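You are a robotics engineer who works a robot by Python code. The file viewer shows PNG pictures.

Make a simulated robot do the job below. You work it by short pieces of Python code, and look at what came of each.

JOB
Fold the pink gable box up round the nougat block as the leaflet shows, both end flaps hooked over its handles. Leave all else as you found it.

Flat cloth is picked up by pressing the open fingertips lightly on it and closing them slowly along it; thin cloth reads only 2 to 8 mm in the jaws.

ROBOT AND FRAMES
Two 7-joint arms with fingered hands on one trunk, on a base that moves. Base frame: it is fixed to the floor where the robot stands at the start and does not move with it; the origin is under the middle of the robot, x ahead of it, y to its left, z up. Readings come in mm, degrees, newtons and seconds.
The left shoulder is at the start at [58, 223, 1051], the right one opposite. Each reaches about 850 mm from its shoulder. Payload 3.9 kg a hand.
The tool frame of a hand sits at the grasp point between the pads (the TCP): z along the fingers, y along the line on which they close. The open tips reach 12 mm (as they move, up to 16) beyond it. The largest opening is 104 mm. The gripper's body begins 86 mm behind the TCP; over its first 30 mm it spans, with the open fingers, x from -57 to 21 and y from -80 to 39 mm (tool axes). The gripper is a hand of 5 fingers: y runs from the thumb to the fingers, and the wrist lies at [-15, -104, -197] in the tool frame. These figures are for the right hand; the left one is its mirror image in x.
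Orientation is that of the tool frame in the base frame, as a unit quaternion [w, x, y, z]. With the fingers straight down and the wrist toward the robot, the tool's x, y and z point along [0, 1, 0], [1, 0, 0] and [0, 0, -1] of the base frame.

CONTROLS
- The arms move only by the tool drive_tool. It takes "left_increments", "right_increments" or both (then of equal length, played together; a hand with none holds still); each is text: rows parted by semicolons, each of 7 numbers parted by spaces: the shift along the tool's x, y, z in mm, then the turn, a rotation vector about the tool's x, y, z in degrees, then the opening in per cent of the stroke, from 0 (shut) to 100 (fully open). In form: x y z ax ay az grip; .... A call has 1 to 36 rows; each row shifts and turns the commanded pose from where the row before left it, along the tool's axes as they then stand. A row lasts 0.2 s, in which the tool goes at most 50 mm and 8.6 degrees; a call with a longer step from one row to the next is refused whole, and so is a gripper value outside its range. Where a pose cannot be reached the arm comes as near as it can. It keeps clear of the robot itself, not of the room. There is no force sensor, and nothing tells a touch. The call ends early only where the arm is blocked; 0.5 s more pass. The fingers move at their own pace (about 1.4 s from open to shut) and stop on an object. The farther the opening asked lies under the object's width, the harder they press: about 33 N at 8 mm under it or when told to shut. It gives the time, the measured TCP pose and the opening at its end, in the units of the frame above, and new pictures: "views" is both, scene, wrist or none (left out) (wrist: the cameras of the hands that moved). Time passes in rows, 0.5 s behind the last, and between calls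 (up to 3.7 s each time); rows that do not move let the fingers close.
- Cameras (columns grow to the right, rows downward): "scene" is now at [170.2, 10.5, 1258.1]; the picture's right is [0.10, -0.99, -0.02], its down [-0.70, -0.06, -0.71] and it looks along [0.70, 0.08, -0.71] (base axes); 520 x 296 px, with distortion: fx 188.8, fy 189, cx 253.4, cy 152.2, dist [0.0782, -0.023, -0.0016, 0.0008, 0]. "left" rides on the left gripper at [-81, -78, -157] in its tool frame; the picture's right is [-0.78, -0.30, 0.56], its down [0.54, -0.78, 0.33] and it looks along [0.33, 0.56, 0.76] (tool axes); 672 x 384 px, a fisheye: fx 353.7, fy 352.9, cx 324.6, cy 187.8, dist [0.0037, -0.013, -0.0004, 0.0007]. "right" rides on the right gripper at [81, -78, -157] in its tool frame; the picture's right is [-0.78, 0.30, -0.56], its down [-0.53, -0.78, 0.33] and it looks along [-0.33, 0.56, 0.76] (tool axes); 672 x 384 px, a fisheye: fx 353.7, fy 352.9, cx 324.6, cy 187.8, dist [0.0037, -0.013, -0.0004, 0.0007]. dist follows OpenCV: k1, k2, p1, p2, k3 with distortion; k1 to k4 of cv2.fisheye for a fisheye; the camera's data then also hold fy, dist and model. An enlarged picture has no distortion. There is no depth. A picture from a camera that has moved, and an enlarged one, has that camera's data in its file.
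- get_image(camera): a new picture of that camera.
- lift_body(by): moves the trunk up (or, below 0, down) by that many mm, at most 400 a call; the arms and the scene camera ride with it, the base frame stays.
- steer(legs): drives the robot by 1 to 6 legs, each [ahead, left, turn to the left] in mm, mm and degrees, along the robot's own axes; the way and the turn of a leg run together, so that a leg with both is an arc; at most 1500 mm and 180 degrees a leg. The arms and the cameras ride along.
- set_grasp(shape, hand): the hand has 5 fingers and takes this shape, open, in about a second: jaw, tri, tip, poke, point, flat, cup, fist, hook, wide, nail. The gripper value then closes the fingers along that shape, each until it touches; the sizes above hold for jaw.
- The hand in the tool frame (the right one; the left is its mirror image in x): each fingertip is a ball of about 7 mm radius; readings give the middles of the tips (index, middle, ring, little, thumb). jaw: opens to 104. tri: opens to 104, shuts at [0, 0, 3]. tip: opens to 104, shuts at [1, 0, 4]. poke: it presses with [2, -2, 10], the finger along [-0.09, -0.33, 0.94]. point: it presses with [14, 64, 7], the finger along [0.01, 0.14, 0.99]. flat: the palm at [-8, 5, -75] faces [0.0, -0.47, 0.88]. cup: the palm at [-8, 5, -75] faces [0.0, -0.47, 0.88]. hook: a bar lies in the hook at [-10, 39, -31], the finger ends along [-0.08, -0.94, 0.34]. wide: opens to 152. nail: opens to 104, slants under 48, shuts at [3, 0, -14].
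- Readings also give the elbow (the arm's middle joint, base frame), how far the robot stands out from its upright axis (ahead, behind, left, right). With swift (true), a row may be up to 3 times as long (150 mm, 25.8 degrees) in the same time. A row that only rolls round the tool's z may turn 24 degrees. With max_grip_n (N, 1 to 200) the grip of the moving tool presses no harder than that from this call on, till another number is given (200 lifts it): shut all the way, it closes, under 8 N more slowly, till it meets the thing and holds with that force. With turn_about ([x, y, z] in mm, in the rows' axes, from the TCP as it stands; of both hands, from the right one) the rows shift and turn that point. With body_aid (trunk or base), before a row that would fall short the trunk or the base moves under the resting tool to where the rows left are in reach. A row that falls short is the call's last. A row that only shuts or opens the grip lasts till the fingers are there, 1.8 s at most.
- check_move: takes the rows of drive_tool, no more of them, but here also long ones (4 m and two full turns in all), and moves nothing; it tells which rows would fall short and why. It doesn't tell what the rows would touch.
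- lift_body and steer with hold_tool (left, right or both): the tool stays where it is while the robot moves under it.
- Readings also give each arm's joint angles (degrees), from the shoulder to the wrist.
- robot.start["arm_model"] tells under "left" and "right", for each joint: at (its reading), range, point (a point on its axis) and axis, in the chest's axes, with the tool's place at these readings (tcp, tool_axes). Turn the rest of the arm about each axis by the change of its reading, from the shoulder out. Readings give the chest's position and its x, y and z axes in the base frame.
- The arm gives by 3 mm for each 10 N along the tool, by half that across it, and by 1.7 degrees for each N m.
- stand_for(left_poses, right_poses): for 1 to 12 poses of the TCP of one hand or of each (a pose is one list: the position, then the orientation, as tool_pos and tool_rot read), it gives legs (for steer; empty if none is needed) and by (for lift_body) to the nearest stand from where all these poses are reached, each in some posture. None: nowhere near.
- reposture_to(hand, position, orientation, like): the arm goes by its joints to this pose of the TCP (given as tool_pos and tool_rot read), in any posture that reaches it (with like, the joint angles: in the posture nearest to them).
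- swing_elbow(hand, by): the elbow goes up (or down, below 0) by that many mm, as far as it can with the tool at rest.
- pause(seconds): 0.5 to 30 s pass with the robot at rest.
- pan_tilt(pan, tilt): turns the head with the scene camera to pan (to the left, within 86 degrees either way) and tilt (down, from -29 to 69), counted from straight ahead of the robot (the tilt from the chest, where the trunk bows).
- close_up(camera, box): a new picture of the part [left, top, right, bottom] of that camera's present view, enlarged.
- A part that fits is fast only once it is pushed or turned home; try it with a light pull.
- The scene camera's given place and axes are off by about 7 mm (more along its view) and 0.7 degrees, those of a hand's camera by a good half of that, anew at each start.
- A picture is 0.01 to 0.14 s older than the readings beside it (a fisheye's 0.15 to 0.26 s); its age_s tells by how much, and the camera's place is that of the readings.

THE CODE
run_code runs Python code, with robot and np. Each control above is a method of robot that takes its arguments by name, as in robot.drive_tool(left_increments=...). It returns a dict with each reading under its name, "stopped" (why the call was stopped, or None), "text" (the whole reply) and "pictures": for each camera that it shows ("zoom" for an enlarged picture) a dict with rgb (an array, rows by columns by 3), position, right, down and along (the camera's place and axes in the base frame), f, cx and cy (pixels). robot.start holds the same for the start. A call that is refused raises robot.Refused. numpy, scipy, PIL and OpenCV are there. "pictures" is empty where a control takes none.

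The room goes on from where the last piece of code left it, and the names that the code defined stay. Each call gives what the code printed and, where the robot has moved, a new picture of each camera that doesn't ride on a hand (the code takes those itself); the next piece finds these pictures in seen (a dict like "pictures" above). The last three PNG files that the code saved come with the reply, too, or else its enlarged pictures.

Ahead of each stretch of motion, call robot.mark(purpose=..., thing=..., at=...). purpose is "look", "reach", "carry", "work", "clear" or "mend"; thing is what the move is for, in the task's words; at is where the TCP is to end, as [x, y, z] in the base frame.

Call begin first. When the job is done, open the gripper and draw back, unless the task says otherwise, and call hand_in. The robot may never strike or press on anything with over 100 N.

Request:
begin()

```text
The code runs in /workdir/runs/start0.
t: 0.0
left_tool_pos: [430.7, 287.2, 996.6]
left_tool_rot: [0.0, 0.706, 0.708, -0.001]
left_opening: 103.7
left_shape: jaw
left_fingertips: [[-5.9, 57.9, 1.9], [10.7, 58.4, 3.4], [27.7, 60.4, -0.1], [42.8, 56.9, -18.7], [-0.1, -58.7, 2.2]]
left_joint angles: [71.1, 55.4, -19.8, 127.7, 69.0, -115.1, 46.4]
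left_elbow: [234.0, 486.3, 976.9]
right_tool_pos: [468.4, -136.8, 993.5]
right_tool_rot: [-0.001, 0.707, 0.708, -0.001]
right_opening: 103.6
right_shape: jaw
right_fingertips: [[6.6, 57.8, 2.7], [-10.8, 59.6, 3.9], [-28.2, 59.0, 0.4], [-43.1, 57.0, -18.8], [0.1, -59.4, 1.9]]
right_joint angles: [98.9, 40.2, -59.7, 121.5, -112.6, 107.1, -109.7]
right_elbow: [322.7, -422.6, 1057.8]
trunk travel left (down, up): [-175.0, 216.0]
robot x, y, heading: [-1.1, 5.3, -0.2]
stands out: [545.0, 424.0, 570.0, 496.0]
chest position: [20.6, -0.1, 1057.1]
chest axes: [[0.9858, -0.0001, -0.1682], [0.0, 1.0, -0.0006], [0.1682, 0.0006, 0.9858]]
head pan, tilt: [5.9, 35.2]
at 0 s; pictures: scene
```

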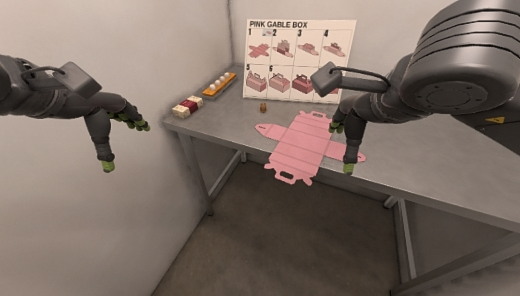

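```python
import json
from PIL import Image
print(robot.start.keys())
print(robot.start["arm_model"])
p=robot.start["pictures"]["scene"]
print({k:v for k,v in p.items() if k!='rgb'})
def sv(p,name,scale=1):
    im=Image.fromarray(np.asarray(p['rgb']).astype(np.uint8))
    if scale!=1: im=im.resize((int(im.width*scale),int(im.height*scale)),Image.LANCZOS)
    im.save(name); return im.size
z1=robot.close_up(camera="scene",box=[240,12,362,108])
print(z1['text'])
z1p=z1['pictures']['zoom']; print(sv(z1p,'z1.png'),{k:v for k,v in z1p.items() if k!='rgb'})
z2=robot.close_up(camera="scene",box=[240,95,380,195])
z2p=z2['pictures']['zoom']; print(sv(z2p,'z2.png'))
```

```text
dict_keys(['stopped', 'text', 't', 'left_tool_pos', 'left_tool_rot', 'left_opening', 'left_shape', 'left_fingertips', 'left_joint angles', 'left_elbow', 'right_tool_pos', 'right_tool_rot', 'right_opening', 'right_shape', 'right_fingertips', 'right_joint angles', 'right_elbow', 'trunk travel left (down, up)', 'robot x, y, heading', 'stands out', 'chest position', 'chest axes', 'head pan, tilt', 'pictures', 'arm_model'])
{'left': {'at': [71.11, 55.4, -19.77, 127.68, 68.96, -115.13, 46.41], 'range': [[-66.0, 170.0], [-23.0, 147.0], [-147.0, 147.0], [2.0, 144.0], [-164.0, 164.0], [-115.0, 115.0], [-172.0, 172.0]], 'point': [[38.1, 152.9, 0.5], [38.1, 222.4, 0.5], [90.9, 303.3, -17.4], [225.5, 488.3, -43.2], [252.6, 435.5, 35.8], [277.3, 300.7, 189.1], [317.3, 300.8, 151.4]], 'axis': [[0.0001, -1.0, -0.0006], [0.3222, -0.0005, 0.9467], [-0.5374, -0.8233, 0.1825], [0.6244, -0.534, -0.5701], [-0.1201, 0.6556, -0.7455], [-0.4962, -0.6901, -0.5268], [-0.7275, -0.0007, 0.6861]], 'slides': [False, False, False, False, False, False, False], 'tcp': [413.4, 285.9, 12.2], 'tool_axes': [[-0.001, 1.0, 0.0], [0.9858, 0.001,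 0.1681], [0.1681, 0.0001, -0.9858]]}, 'right': {'at': [98.88, 40.16, -59.74, 121.54, -112.64, 107.09, -109.68], 'range': [[-66.0, 170.0], [-23.0, 147.0], [-147.0, 147.0], [2.0, 144.0], [-164.0, 164.0], [-115.0, 115.0], [-172.0, 172.0]], 'point': [[38.2, -154.2, 0.3], [38.2, -223.7, 0.3], [112.4, -287.1, 12.0], [294.9, -421.8, 50.9], [313.4, -338.8, 101.3], [314.8, -153.8, 191.1], [354.8, -153.8, 153.3]], 'axis': [[0.0001, -1.0, -0.0006], [0.1561, 0.0006, -0.9877], [0.7549, -0.645, 0.1189], [-0.4558, -0.3857, 0.8022], [0.007, 0.8997, 0.4365], [-0.646, 0.3373, -0.6848], [0.7276, 0.0006, -0.6861]], 'slides': [False, False, False, False, False, False, False], 'tcp': [451.0, -138.7, 14.2], 'tool_axes': [[-0.0001, 1.0, 0.0007], [0.9858, 0.0, 0.1682], [0.1682, 0.0007, -0.9858]]}}
{'position': array([ 170.2,   10.5, 1258.1]), 'right': array([ 0.1007, -0.9948, -0.0166]), 'down': array([-0.7033, -0.0594, -0.7085]), 'along': array([ 0.7038,  0.083 , -0.7056]), 'f': 188.8, 'cx': 253.4, 'cy': 152.2, 'fy': 189.0, 'dist': array([ 0.0782, -0.023 , -0.0016,  0.0008,  0.    ]), 'model': 'radial', 'age_s': 0.039}
3.21 times; it has an f, cx and cy of its own
(520, 295) {'position': array([ 170.2,   10.5, 1258.1]), 'right': array([ 0.1007, -0.9948, -0.0166]), 'down': array([-0.7033, -0.0594, -0.7085]), 'along': array([ 0.7038,  0.083 , -0.7056]), 'f': 605.2, 'cx': 112.0, 'cy': 432.7, 'age_s': 0.039}
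(520, 295)
at 0 s; pictures: z1.png, z2.png
```

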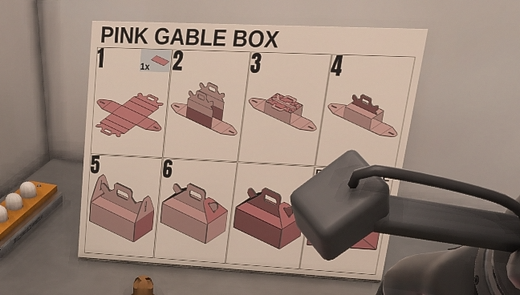

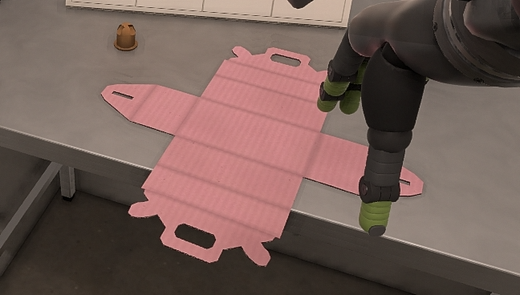

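```python
def zoom(box,name,cam="scene",scale=2):
    z=robot.close_up(camera=cam,box=box); p=z['pictures']['zoom']; sv(p,name,scale); return p
zoom([240,26,305,66],'a.png');zoom([295,26,360,66],'b.png');zoom([240,62,305,102],'c.png')
```

```text
at 0 s; pictures: a.png, b.png, c.png
```

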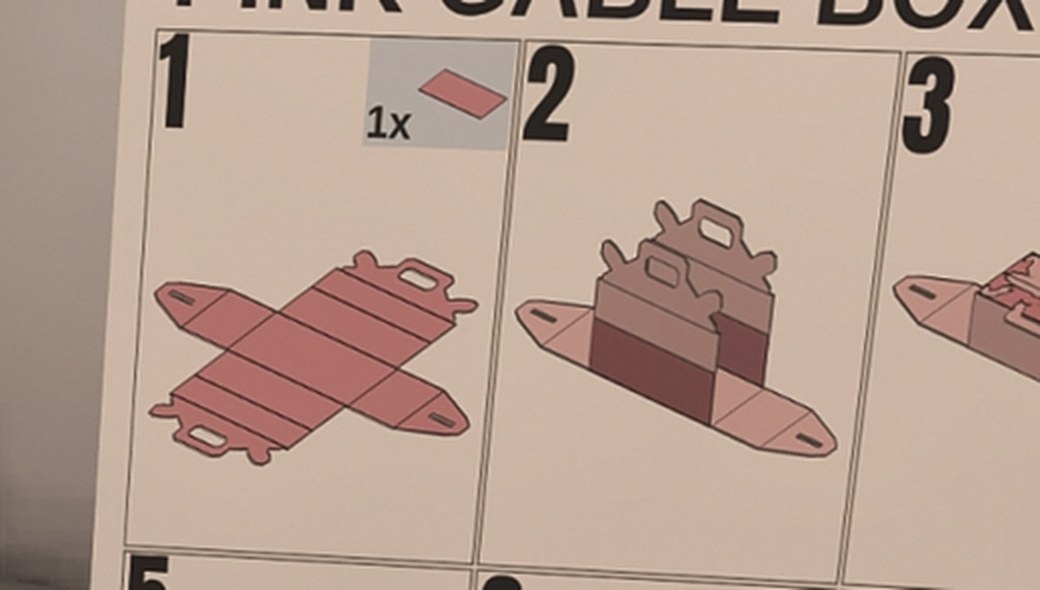

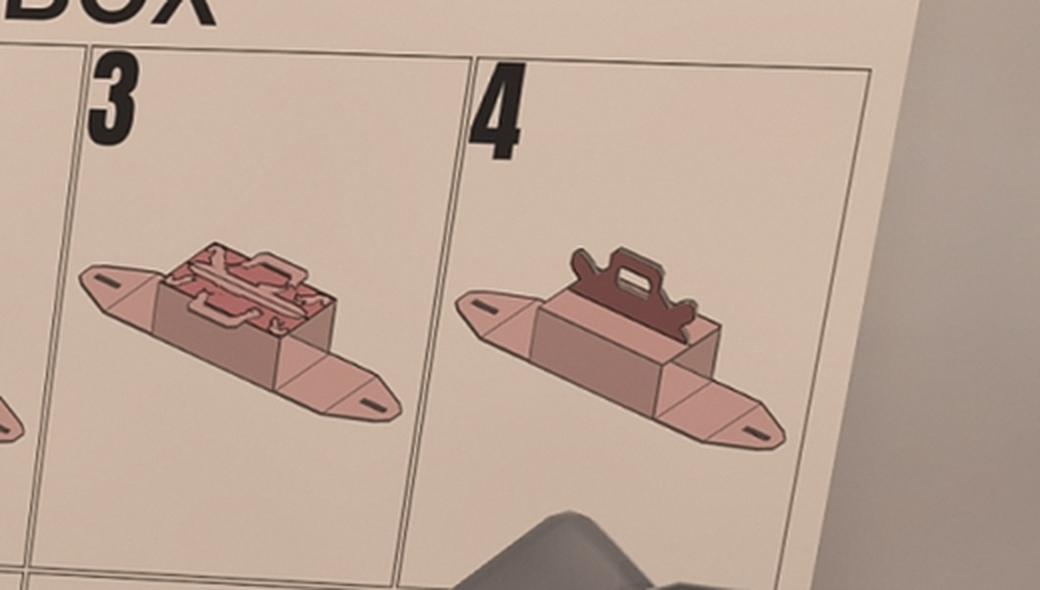

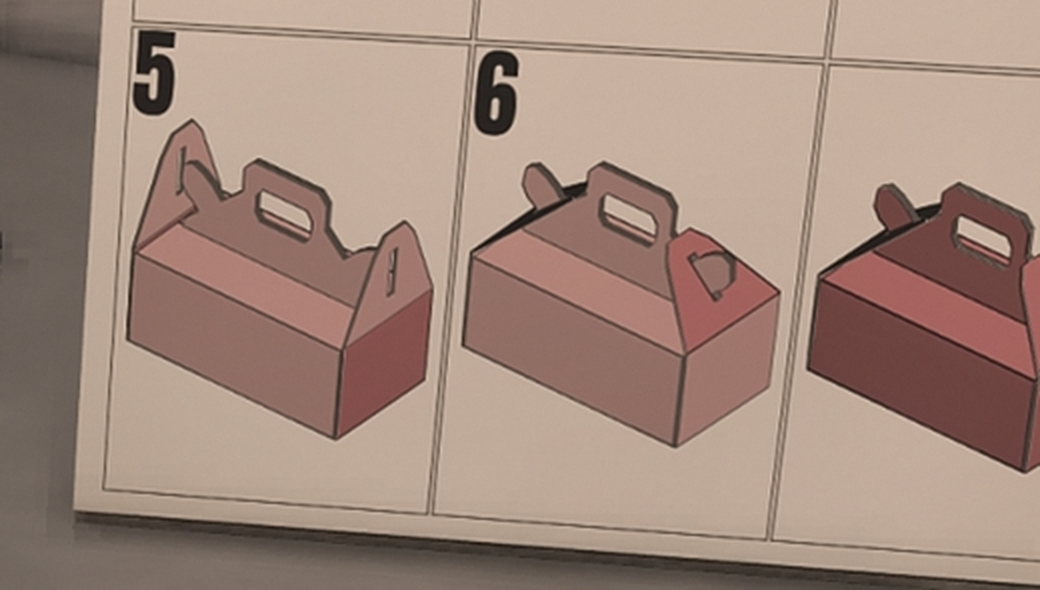

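```python
zoom([160,60,280,130],'a.png')
r=robot.get_image(camera="right"); sv(r['pictures']['right'],'b.png',1.5)
r=robot.get_image(camera="left"); sv(r['pictures']['left'],'c.png',1.5)
```

```text
at 0 s; pictures: a.png, b.png, c.png
```

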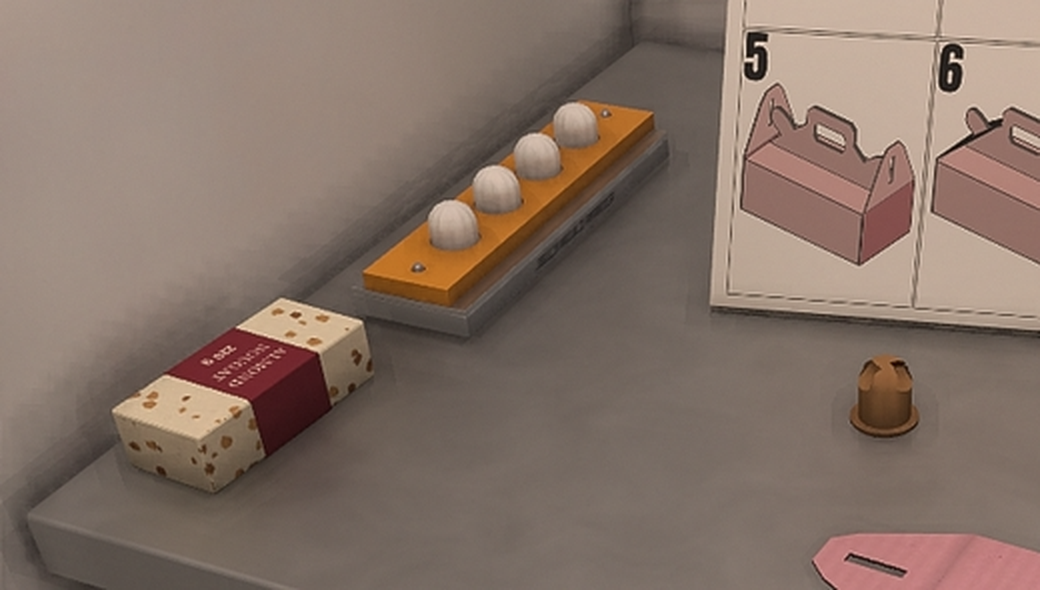

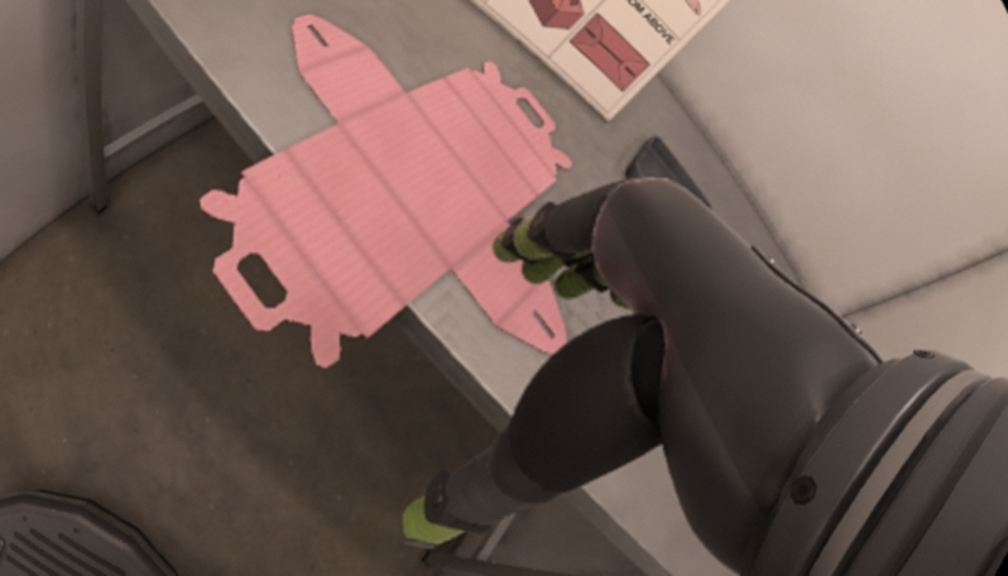

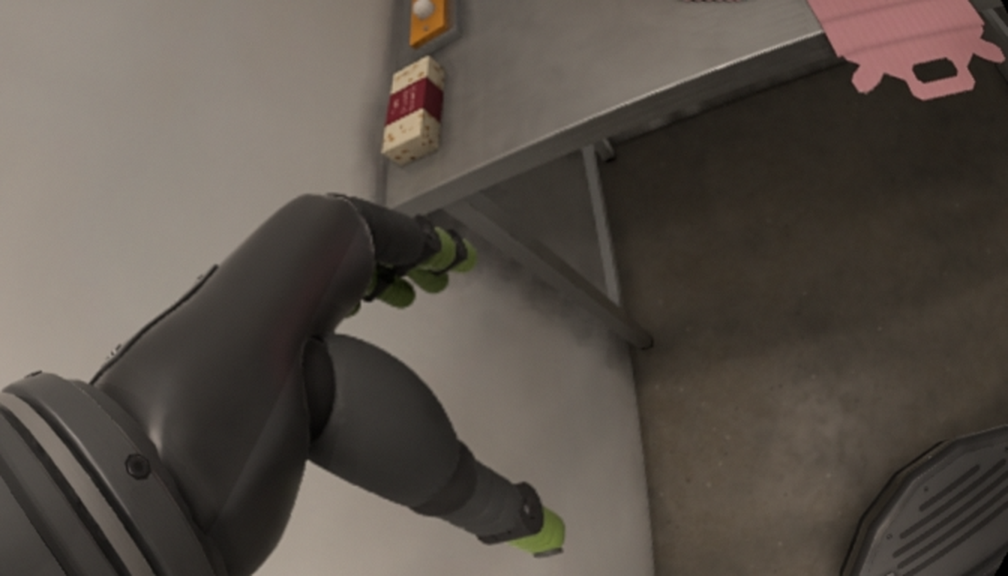

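```python
import cv2
def ray(p,u,v):
    f=p['f']; fy=p.get('fy',f)
    K=np.array([[f,0,p['cx']],[0,fy,p['cy']],[0,0,1.]])
    m=p.get('model',None)
    if m is None or 'dist' not in p: x,y=(u-p['cx'])/f,(v-p['cy'])/fy
    elif m=='radial':
        x,y=cv2.undistortPointsIter(np.array([[[u,v]]],float),K,np.array(p['dist']),None,None,(3,100,1e-9))[0,0]
    else:
        x,y=cv2.fisheye.undistortPoints(np.array([[[u,v]]],float),K,np.array(p['dist'])[:4])[0,0]
    d=x*np.array(p['right'])+y*np.array(p['down'])+np.array(p['along'])
    return np.array(p['position'],float),d/np.linalg.norm(d)
def proj(p,P):
    P=np.atleast_2d(np.array(P,float))-p['position']
    c=np.stack([P@p['right'],P@p['down'],P@p['along']],1)
    f=p['f']; fy=p.get('fy',f)
    K=np.array([[f,0,p['cx']],[0,fy,p['cy']],[0,0,1.]])
    m=p.get('model',None)
    if m is None or 'dist' not in p: return np.stack([f*c[:,0]/c[:,2]+p['cx'],fy*c[:,1]/c[:,2]+p['cy']],1)
    if m=='radial': return cv2.projectPoints(c,np.zeros(3),np.zeros(3),K,np.array(p['dist']))[0][:,0]
    return cv2.fisheye.projectPoints(c[None],np.zeros(3),np.zeros(3),K,np.array(p['dist'])[:4])[0][0]
def onz(p,u,v,z):
    o,d=ray(p,u,v); return o+d*(z-o[2])/d[2]
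def tri(*rs):
    A=np.zeros((3,3));b=np.zeros(3)
    for o,d in rs:
        M=np.eye(3)-np.outer(d,d);A+=M;b+=M@o
    X=np.linalg.solve(A,b)
    return X,[float(np.linalg.norm((np.eye(3)-np.outer(d,d))@(X-o))) for o,d in rs]
np.set_printoptions(precision=1,suppress=True)
R0=robot.get_image(camera="right")['pictures']['right']
L0=robot.get_image(camera="left")['pictures']['left']
S0=robot.get_image(camera="scene")['pictures']['scene']
print({k:v for k,v in R0.items() if k!='rgb'})
zr=zoom([120,0,400,260],'a.png','right',1.5)
print(zr['rgb'].shape,{k:v for k,v in zr.items() if k!='rgb'})
zs=zoom([245,105,375,190],'b.png','scene',2)
zl=zoom([220,0,340,130],'c.png','left',1.5)
```

```text
{'position': array([ 392.3,  -55.6, 1151.3]), 'right': array([ 0.3, -0.8,  0.6]), 'down': array([-0.8, -0.5, -0.3]), 'along': array([ 0.6, -0.3, -0.8]), 'f': 353.7, 'cx': 324.6, 'cy': 187.8, 'fy': 352.9, 'dist': array([ 0., -0., -0.,  0.]), 'model': 'fisheye', 'age_s': 0.2}
(672, 672, 3) {'position': array([ 392.3,  -55.6, 1151.3]), 'right': array([ 0.3, -0.8,  0.6]), 'down': array([-0.8, -0.5, -0.3]), 'along': array([ 0.6, -0.3, -0.8]), 'f': 685.9, 'cx': 507.3, 'cy': 488.7, 'age_s': 0.2}
at 0 s; pictures: a.png, b.png, c.png
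```

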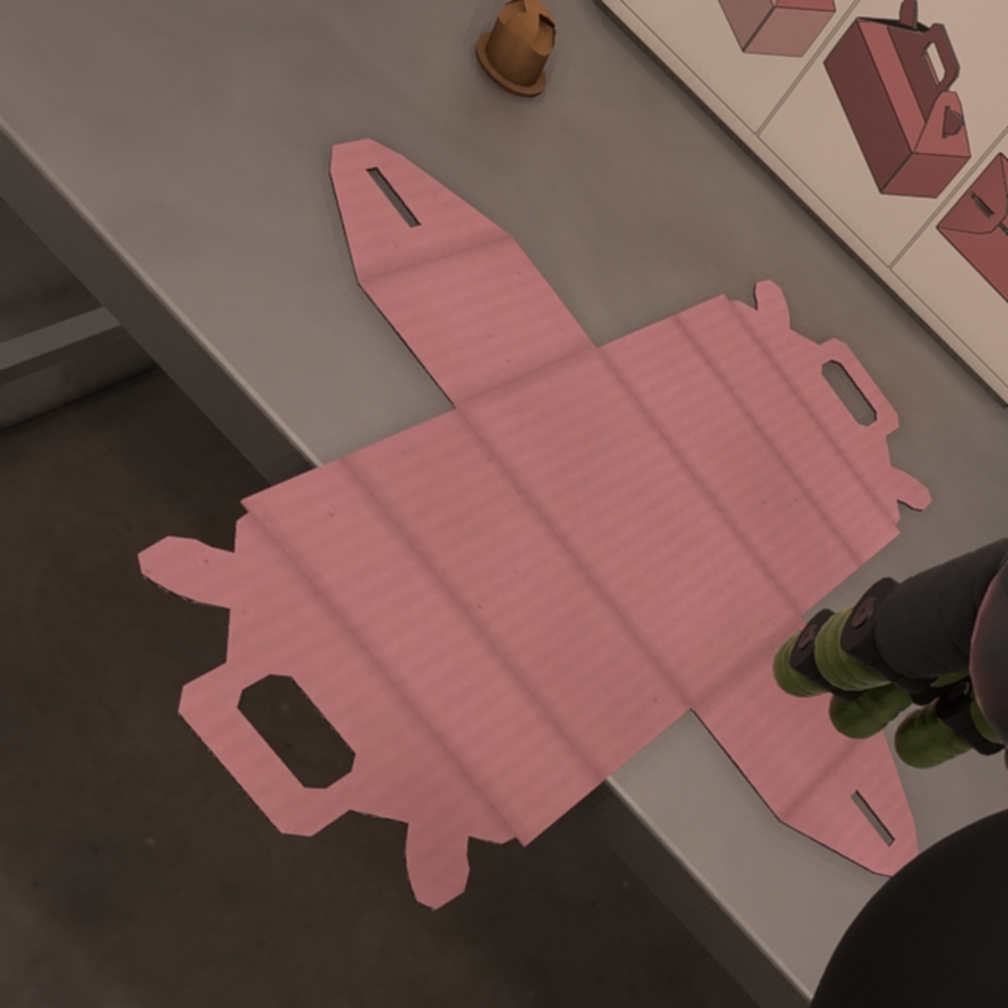

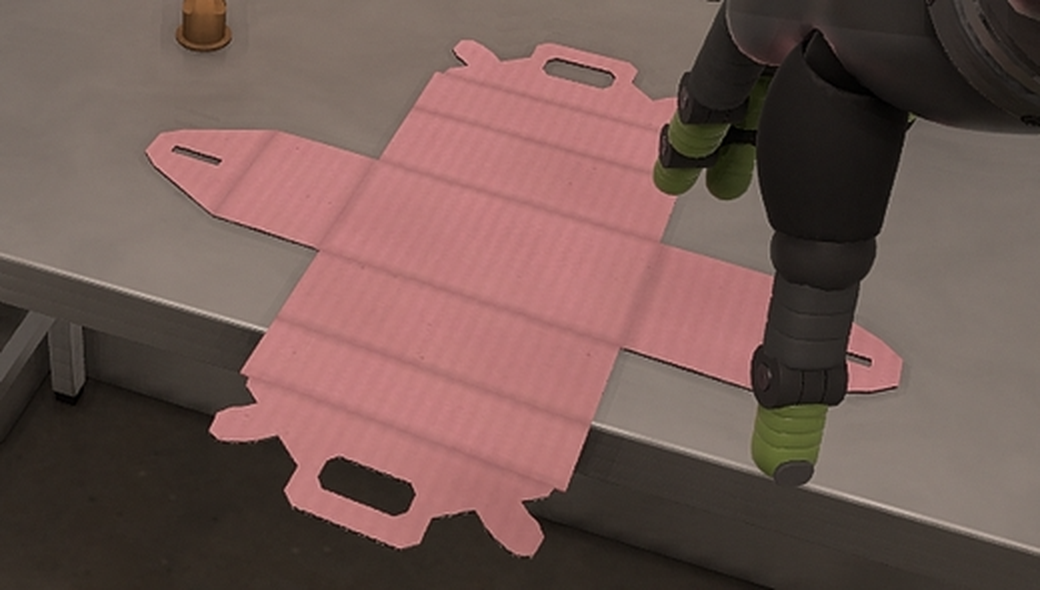

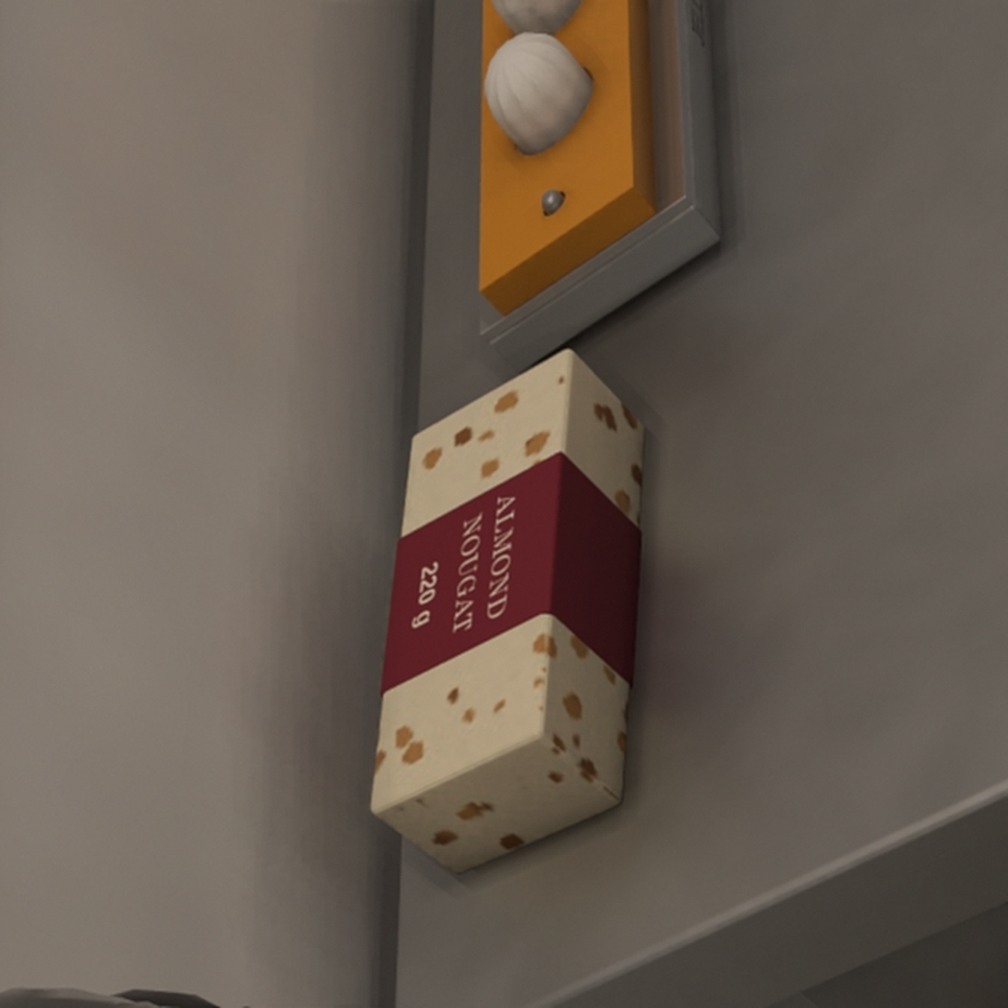

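```python
np.set_printoptions(precision=2,suppress=True)
pairs={'floorNL':((457,407),(319,249)),'floorFL':((599,347),(379,158)),'floorNR':((691,709),(621,348)),'floorFR':((804,617),(661,241)),
'nearRoofL':((241,501),(241,373)),'nearRoofR':((525,846),(567,490)),'farRoofL':((724,295),(435,72)),
'gabLn':((359,282),(216,215)),'gabLf':((515,239),(276,130)),'tipLn':((331,146),(146,152)),'tipLf':((370,139),(159,133)),
'earL':((139,556),(209,429)),'earR':((433,909),(530,557)),'handNL':((180,710),(290,506)),'handNR':((283,832),(400,548)),
}
for k,(a,b) in pairs.items():
    X,e=tri(ray(zr,a[0]/1.5,a[1]/1.5),ray(zs,b[0]/2,b[1]/2)); print(k,X,np.round(e,1))
zn=zoom([165,85,215,125],'a.png','scene',2)
```

```text
floorNL [713.2  -26.42 781.57] [0.3 0.3]
floorFL [808.81 -61.9  772.71] [0.3 0.3]
floorNR [ 647.09 -177.33  785.67] [2.4 2.4]
floorFR [ 737.72 -214.48  780.22] [3. 3.]
nearRoofL [607.83  11.21 791.6 ] [0.7 0.7]
nearRoofR [ 546.66 -136.19  795.15] [2.2 2.2]
farRoofL [ 944.52 -106.14  745.27] [1. 1.]
gabLn [727.53  31.35 790.95] [1. 1.]
gabLf [833.43  -0.21 771.61] [0.3 0.3]
tipLn [780.25  74.99 791.79] [1.3 1.3]
tipLf [807.64  69.72 785.  ] [0.9 0.9]
earL [567.    23.4  795.34] [1.7 1.7]
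earR [ 509.84 -116.99  794.05] [2.7 2.7]
handNL [528.93 -14.95 791.77] [1.9 1.9]
handNR [508.59 -62.07 794.88] [2.3 2.3]
at 0 s; pictures: a.png
```

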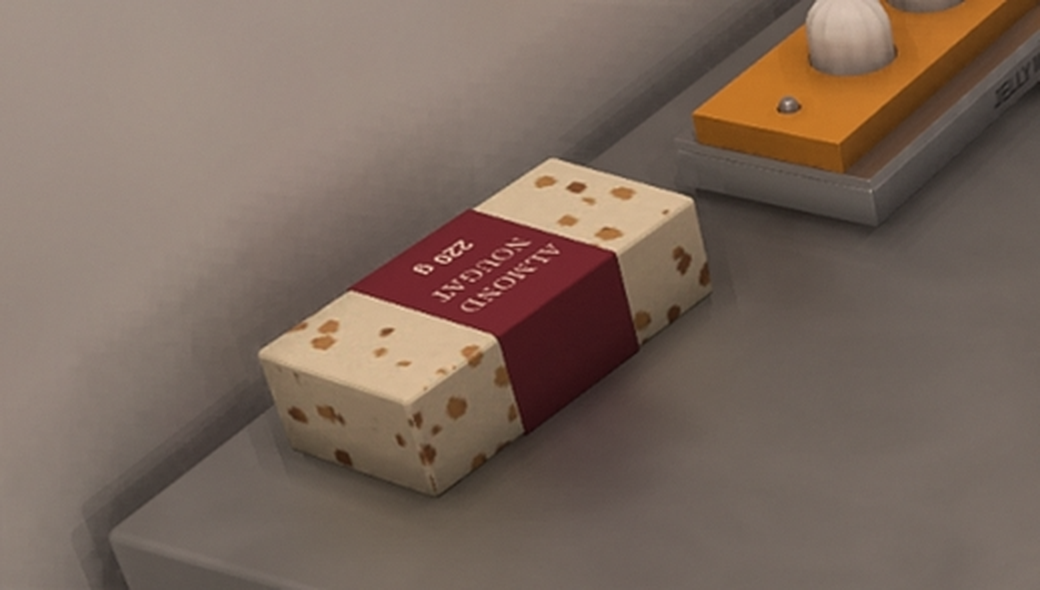

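```python
np_={'tNL':((371,810),(259,354)),'tNR':((543,736),(409,405)),'tFR':((570,349),(693,197)),'tFL':((413,436),(553,157)),'bNR':((620,802),(436,497)),'bNL':((460,874),(295,449)),'bFR':((645,425),(712,293))}
for k,(a,b) in np_.items():
    X,e=tri(ray(zl,a[0]/1.5,a[1]/1.5),ray(zn,b[0]/2,b[1]/2)); print(k,X,np.round(e,1))
zl2=zoom([530,0,672,100],'a.png','left',1.5)
```

```text
tNL [779.36 395.05 857.4 ] [0.1 0.1]
tNR [761.49 347.98 855.37] [0.1 0.1]
tFR [874.16 306.66 853.05] [0.4 0.4]
tFL [894.34 354.75 852.99] [0.2 0.2]
bNR [761.29 348.41 827.43] [0.3 0.3]
bNL [779.35 394.7  827.56] [0. 0.]
bFR [870.01 305.53 825.62] [0.5 0.5]
at 0 s; pictures: a.png
```

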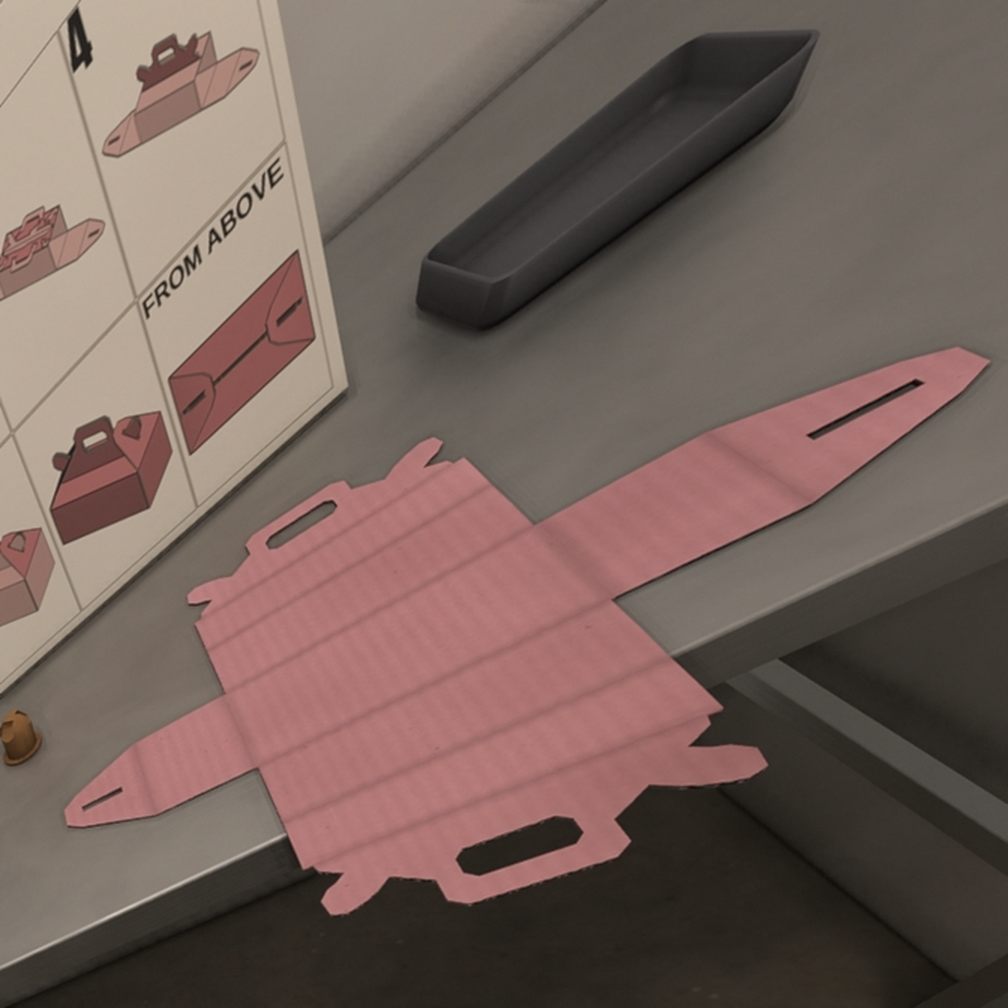

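```python
lp={'floorNL':(258,768),'floorFL':(225,694),'floorNR':(612,598),'floorFR':(535,524),'nearRoofL':(303,867),'nearRoofR':(724,708),'farRoofL':(195,623),
'gabLn':(158,814),'gabLf':(133,746),'tipLn':(69,826),'tipLf':(65,808)}
for k,l in lp.items():
    a,b=pairs[k]
    r1,r2,r3=ray(zr,a[0]/1.5,a[1]/1.5),ray(zs,b[0]/2,b[1]/2),ray(zl2,l[0]/1.5,l[1]/1.5)
    print(k,tri(r1,r2,r3)[0],np.round(tri(r1,r2,r3)[1],1),'RL',tri(r1,r3)[0],'SL',tri(r2,r3)[0])
```

```text
floorNL [678.82 -27.27 814.25] [4.9 3.9 3.1] RL [680.85 -29.63 813.25] SL [668.9  -23.16 820.77]
floorFL [756.83 -59.02 814.37] [4.7 3.5 2.7] RL [759.3  -61.2  813.44] SL [747.59 -55.17 819.03]
floorNR [ 622.08 -167.38  814.17] [4.6 4.  2.1] RL [ 624.16 -170.12  813.53] SL [ 615.63 -162.56  818.15]
floorFR [ 699.84 -199.01  814.75] [5.1 3.8 2.3] RL [ 703.32 -202.78  812.91] SL [ 692.79 -193.87  818.02]
nearRoofL [590.22   8.12 813.95] [3.8 4.2 2.2] RL [591.41   6.01 814.01] SL [582.53  11.33 820.91]
nearRoofR [ 534.19 -131.76  813.47] [4.4 3.5 2.7] RL [ 535.57 -134.47  812.34] SL [ 528.24 -126.84  818.78]
farRoofL [842.45 -94.22 815.48] [5.  4.1 1.9] RL [846.33 -96.89 814.44] SL [832.59 -89.92 819.44]
gabLn [700.72  27.04 814.88] [4.3 3.3 2.6] RL [701.95  25.5  814.93] SL [691.69  29.41 820.4 ]
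gabLf [781.6   -3.53 811.28] [4.8 4.3 2.8] RL [784.73  -6.13 809.67] SL [768.48   0.69 818.89]
tipLn [751.24  68.21 814.81] [4.2 3.5 2.6] RL [752.72  66.56 814.66] SL [739.83  70.17 821.62]
tipLf [768.3   61.37 816.08] [4.2 4.8 2.1] RL [770.65  59.1  815.57] SL [754.01  64.22 825.1 ]
at 0 s; pictures: none, as the robot has not moved
```

```python
from PIL import ImageDraw
def rect(p,c,ang,z,w,h,s,name=None,grid=None):
    # top view: picture up = u (heading ang), picture right = -v ; c centre xy ; w,h in mm ; s px/mm
    a=np.radians(ang);U=np.array([np.cos(a),np.sin(a),0]);V=np.array([-np.sin(a),np.cos(a),0])
    W,H=int(w*s),int(h*s)
    jj,ii=np.meshgrid(np.arange(W),np.arange(H))
    P=np.array([c[0],c[1],z])+((H/2-ii)/s)[...,None]*U+((W/2-jj)/s)[...,None]*V
    q=proj(p,P.reshape(-1,3)).reshape(H,W,2).astype(np.float32)
    im=cv2.remap(np.asarray(p['rgb']).astype(np.uint8),q[...,0],q[...,1],cv2.INTER_CUBIC)
    I=Image.fromarray(im)
    if grid:
        d=ImageDraw.Draw(I,'RGBA')
        for k in range(-int(w/2/grid),int(w/2/grid)+1):
            x=W/2-k*grid*s; d.line([(x,0),(x,H)],fill=(0,255,255,60)); d.text((x+2,2),str(k*grid),fill=(255,255,0))
        for k in range(-int(h/2/grid),int(h/2/grid)+1):
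            y=H/2-k*grid*s; d.line([(0,y),(W,y)],fill=(0,255,255,60)); d.text((2,y+2),str(k*grid),fill=(255,255,0))
    if name: I.save(name)
    return I
c=np.mean([onz(zr,pairs[k][0][0]/1.5,pairs[k][0][1]/1.5,815) for k in ['floorNL','floorFL','floorNR','floorFR']],0);print(c)
rect(zr,c,-22,815,420,420,2.6,'a.png',20)
zs2=zoom([140,50,400,200],'b.png','scene',2)
rect(S0,(760,100),-22,818,1000,700,1.1,'b.png',50)
zz=zoom([125,115,215,205],'c.png','right',1.5)
```

```text
[ 694.75 -115.69  815.  ]
at 0 s; pictures: a.png, b.png, c.png
```

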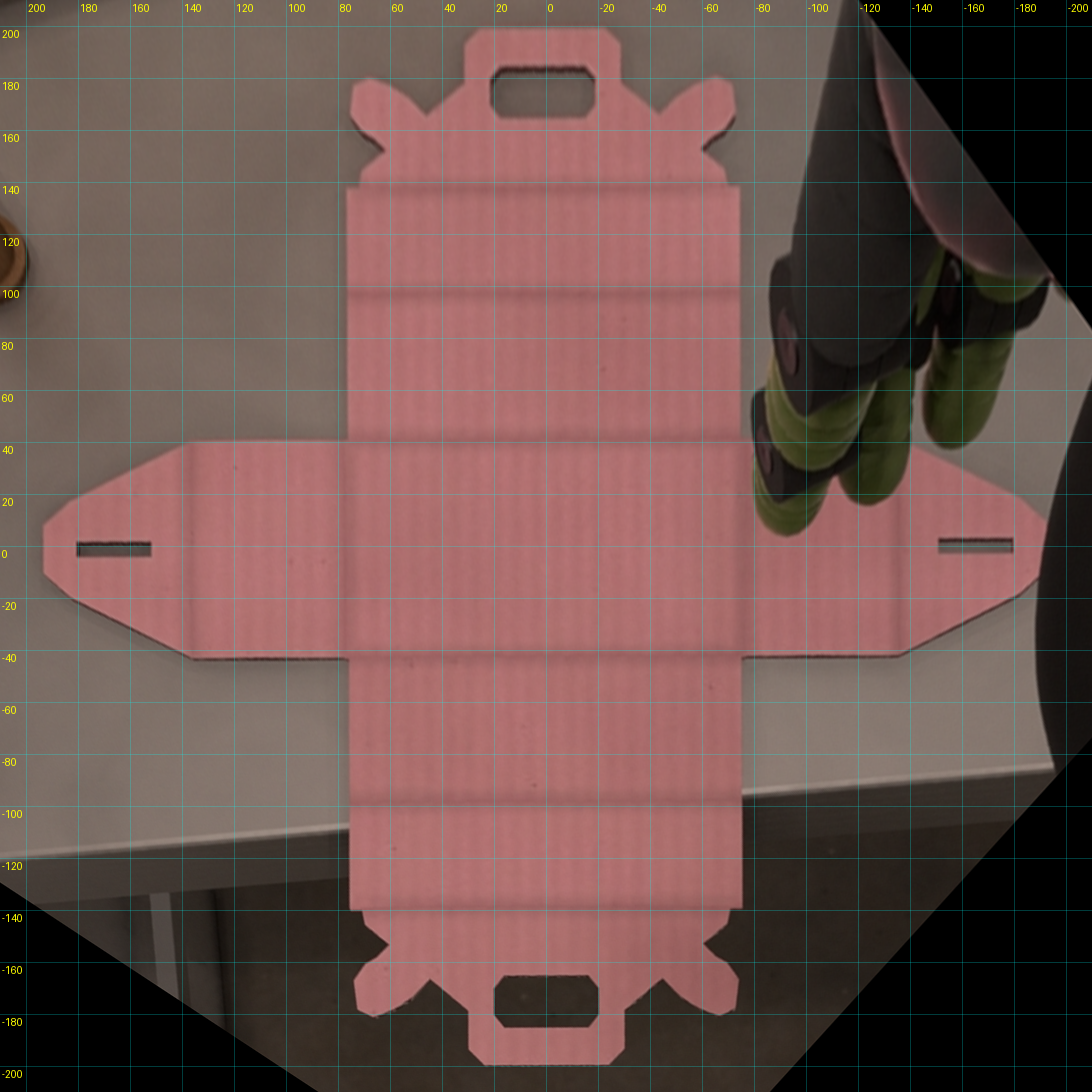

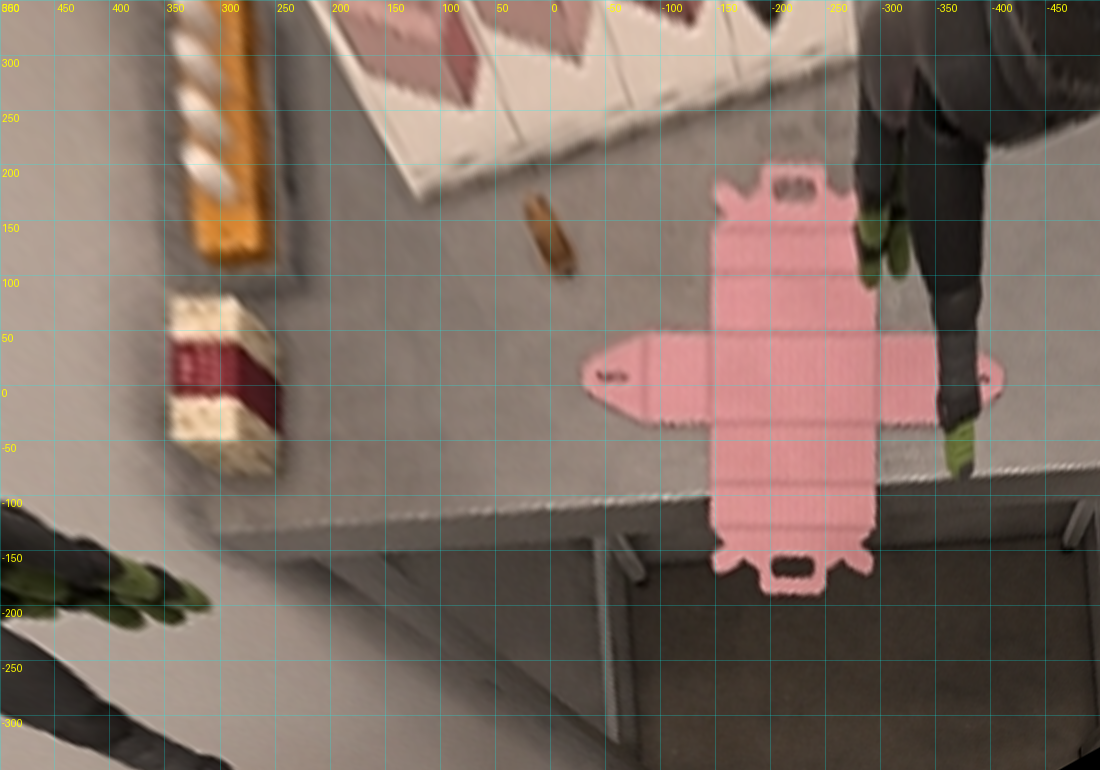

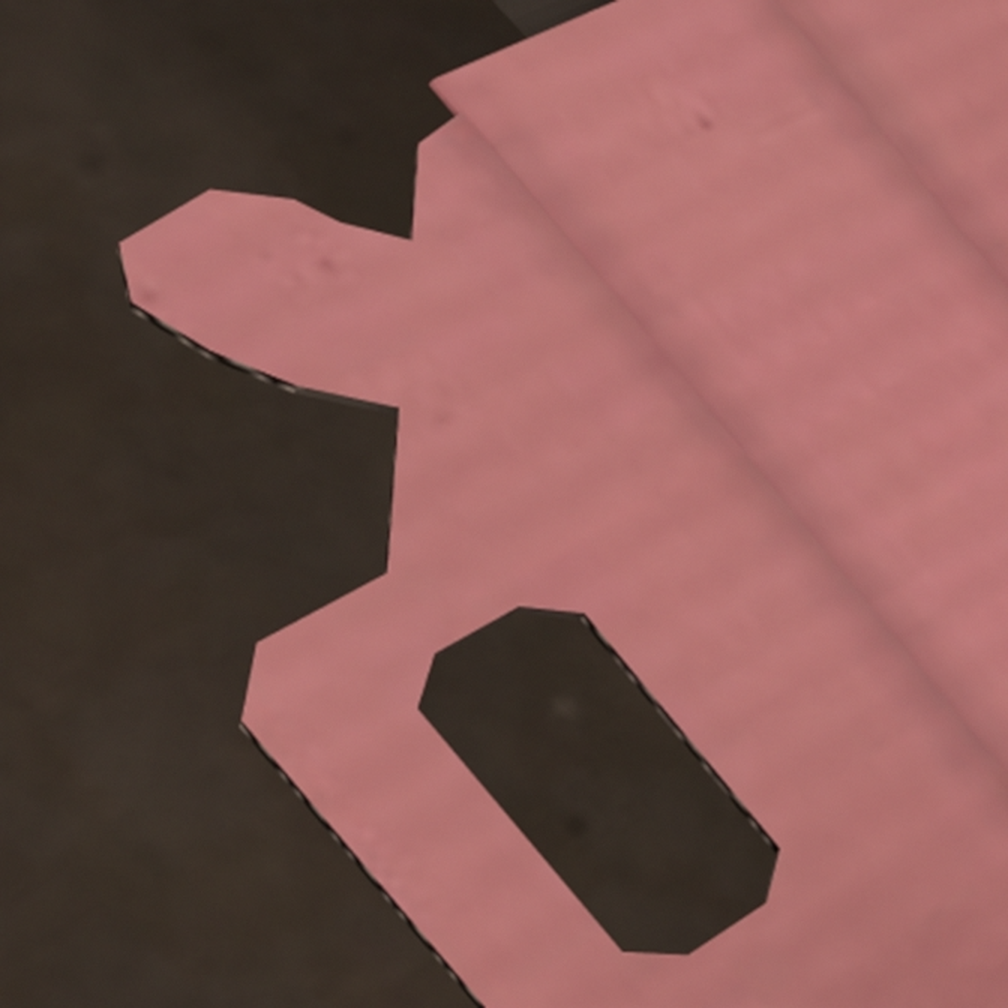

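```python
zl3=zoom([330,100,560,384],'a.png','left',1.5)
zs3=zoom([100,100,420,296],'b.png','scene',2)
zl4=zoom([215,0,335,170],'c.png','left',1.5)
print(zl3['rgb'].shape,zl4['rgb'].shape)
```

```text
(672, 672, 3) (672, 672, 3)
at 0 s; pictures: a.png, b.png, c.png
```

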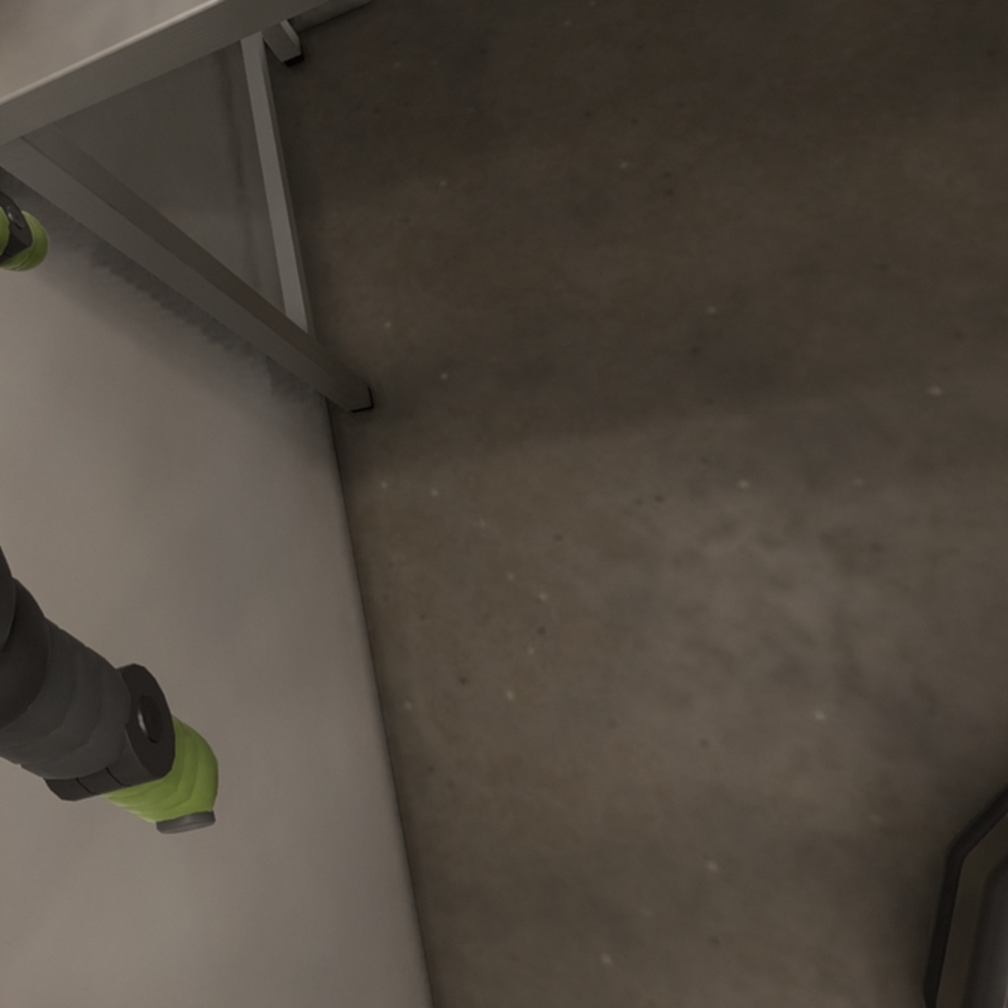

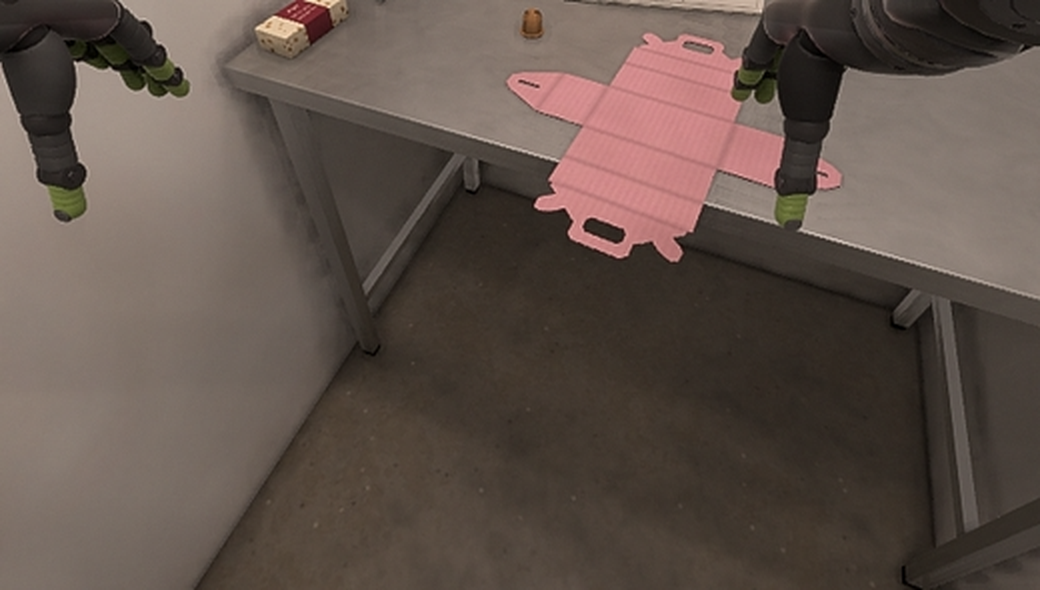

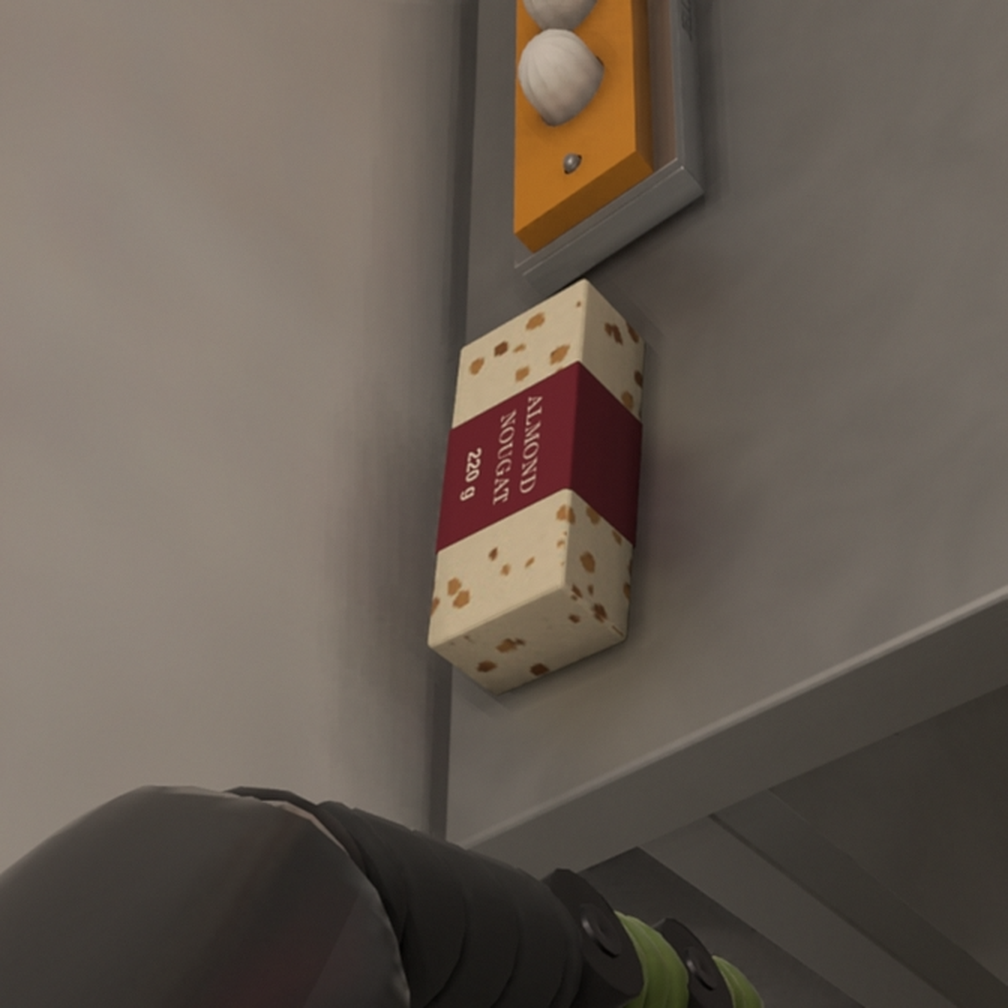

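```python
def hd(a,b): d=b-a; return np.degrees(np.arctan2(d[1],d[0]))
w1,w2=onz(zl3,330/1.5,420/1.5,0),onz(zl3,432/1.5,1005/1.5,0); print('wall L',w1,w2,hd(w2,w1))
w3,w4=onz(zs3,357/2,345/2,0),onz(zs3,197/2,588/2,0); print('wall S',w3,w4,hd(w4,w3))
for z in (813,818,825):
    e1,e2=onz(zs3,226/2,67/2,z),onz(zs3,1038/2,298/2,z); print('edge S',z,e1,e2,hd(e1,e2)+90)
e3,e4=onz(zl4,468/1.5,846/1.5,815),onz(zl4,1005/1.5,592/1.5,815); print('edge L',e3,e4,hd(e3,e4)+90)
t1,t2=onz(zl4,447/1.5,830/1.5,815),onz(zl4,478/1.5,5/1.5,815); print('left edge L',t1,t2,hd(t1,t2))
A=np.radians(-17);TU=np.array([np.cos(A),np.sin(A),0]);TV=np.array([-np.sin(A),np.cos(A),0])
uv=lambda P:np.array([P[0]*TU[0]+P[1]*TU[1],P[0]*TV[0]+P[1]*TV[1]])
for n,P in dict(w1=w1,w2=w2,w3=w3,w4=w4,e1=e1,e2=e2,e3=e3,e4=e4,t1=t1,t2=t2,box=c).items(): print(n,uv(P))
for k,(a,b) in np_.items():
    if k[0]=='b': print(k,uv(onz(zl,a[0]/1.5,a[1]/1.5,815)),uv(onz(zn,b[0]/2,b[1]/2,818)))
print('legs',uv(onz(zs3,372/2,353/2,0)),uv(onz(zs3,908/2,585/2,0)),uv(onz(zs3,472/2,192/2,0)),uv(onz(zs3,900/2,326/2,0)))
print('base front',onz(R0,120/1.5,520/1.5,250),onz(L0,880/1.5,480/1.5,250))
print('left elbow',uv(robot.start['left_elbow']))
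```

```text
wall L [783.59 437.9    0.  ] [208.91 619.65   0.  ] -17.550758187695497
wall S [789.76 433.78   0.  ] [310.62 589.14   0.  ] -17.964607573070946
edge S 813 [754.74 438.88 813.  ] [ 485.89 -412.29  813.  ] -17.529491884562034
edge S 818 [748.18 434.06 818.  ] [ 482.34 -407.54  818.  ] -17.529491884562034
edge S 825 [738.99 427.33 825.  ] [ 477.38 -400.89  825.  ] -17.529491884562034
edge L [749.28 428.27 815.  ] [694.53 249.39 815.  ] -17.018213330692646
left edge L [761.32 434.17 815.  ] [1145.36  313.99  815.  ] -17.377471356919322
w1 [621.32 647.86]
w2 [ 18.62 653.66]
w3 [628.42 645.73]
w4 [124.8  654.21]
e1 [581.76 624.71]
e2 [ 573.73 -243.8 ]
e3 [591.32 628.63]
e4 [591.26 441.55]
t1 [601.11 637.79]
t2 [1003.51  635.14]
box [698.22  92.49]
bNR [639.91 565.65] [635.86 566.34]
bNL [643.39 617.  ] [640.34 617.43]
bFR [758.61 554.89] [752.01 554.54]
legs [624.65 602.73] [ 609.75 -497.86] [1162.8  598.6] [1154.69 -512.06]
base front [282.11 -21.22 250.  ] [275.66 106.54 250.  ]
left elbow [ 81.59 533.47]
at 0 s; pictures: none, as the robot has not moved
```

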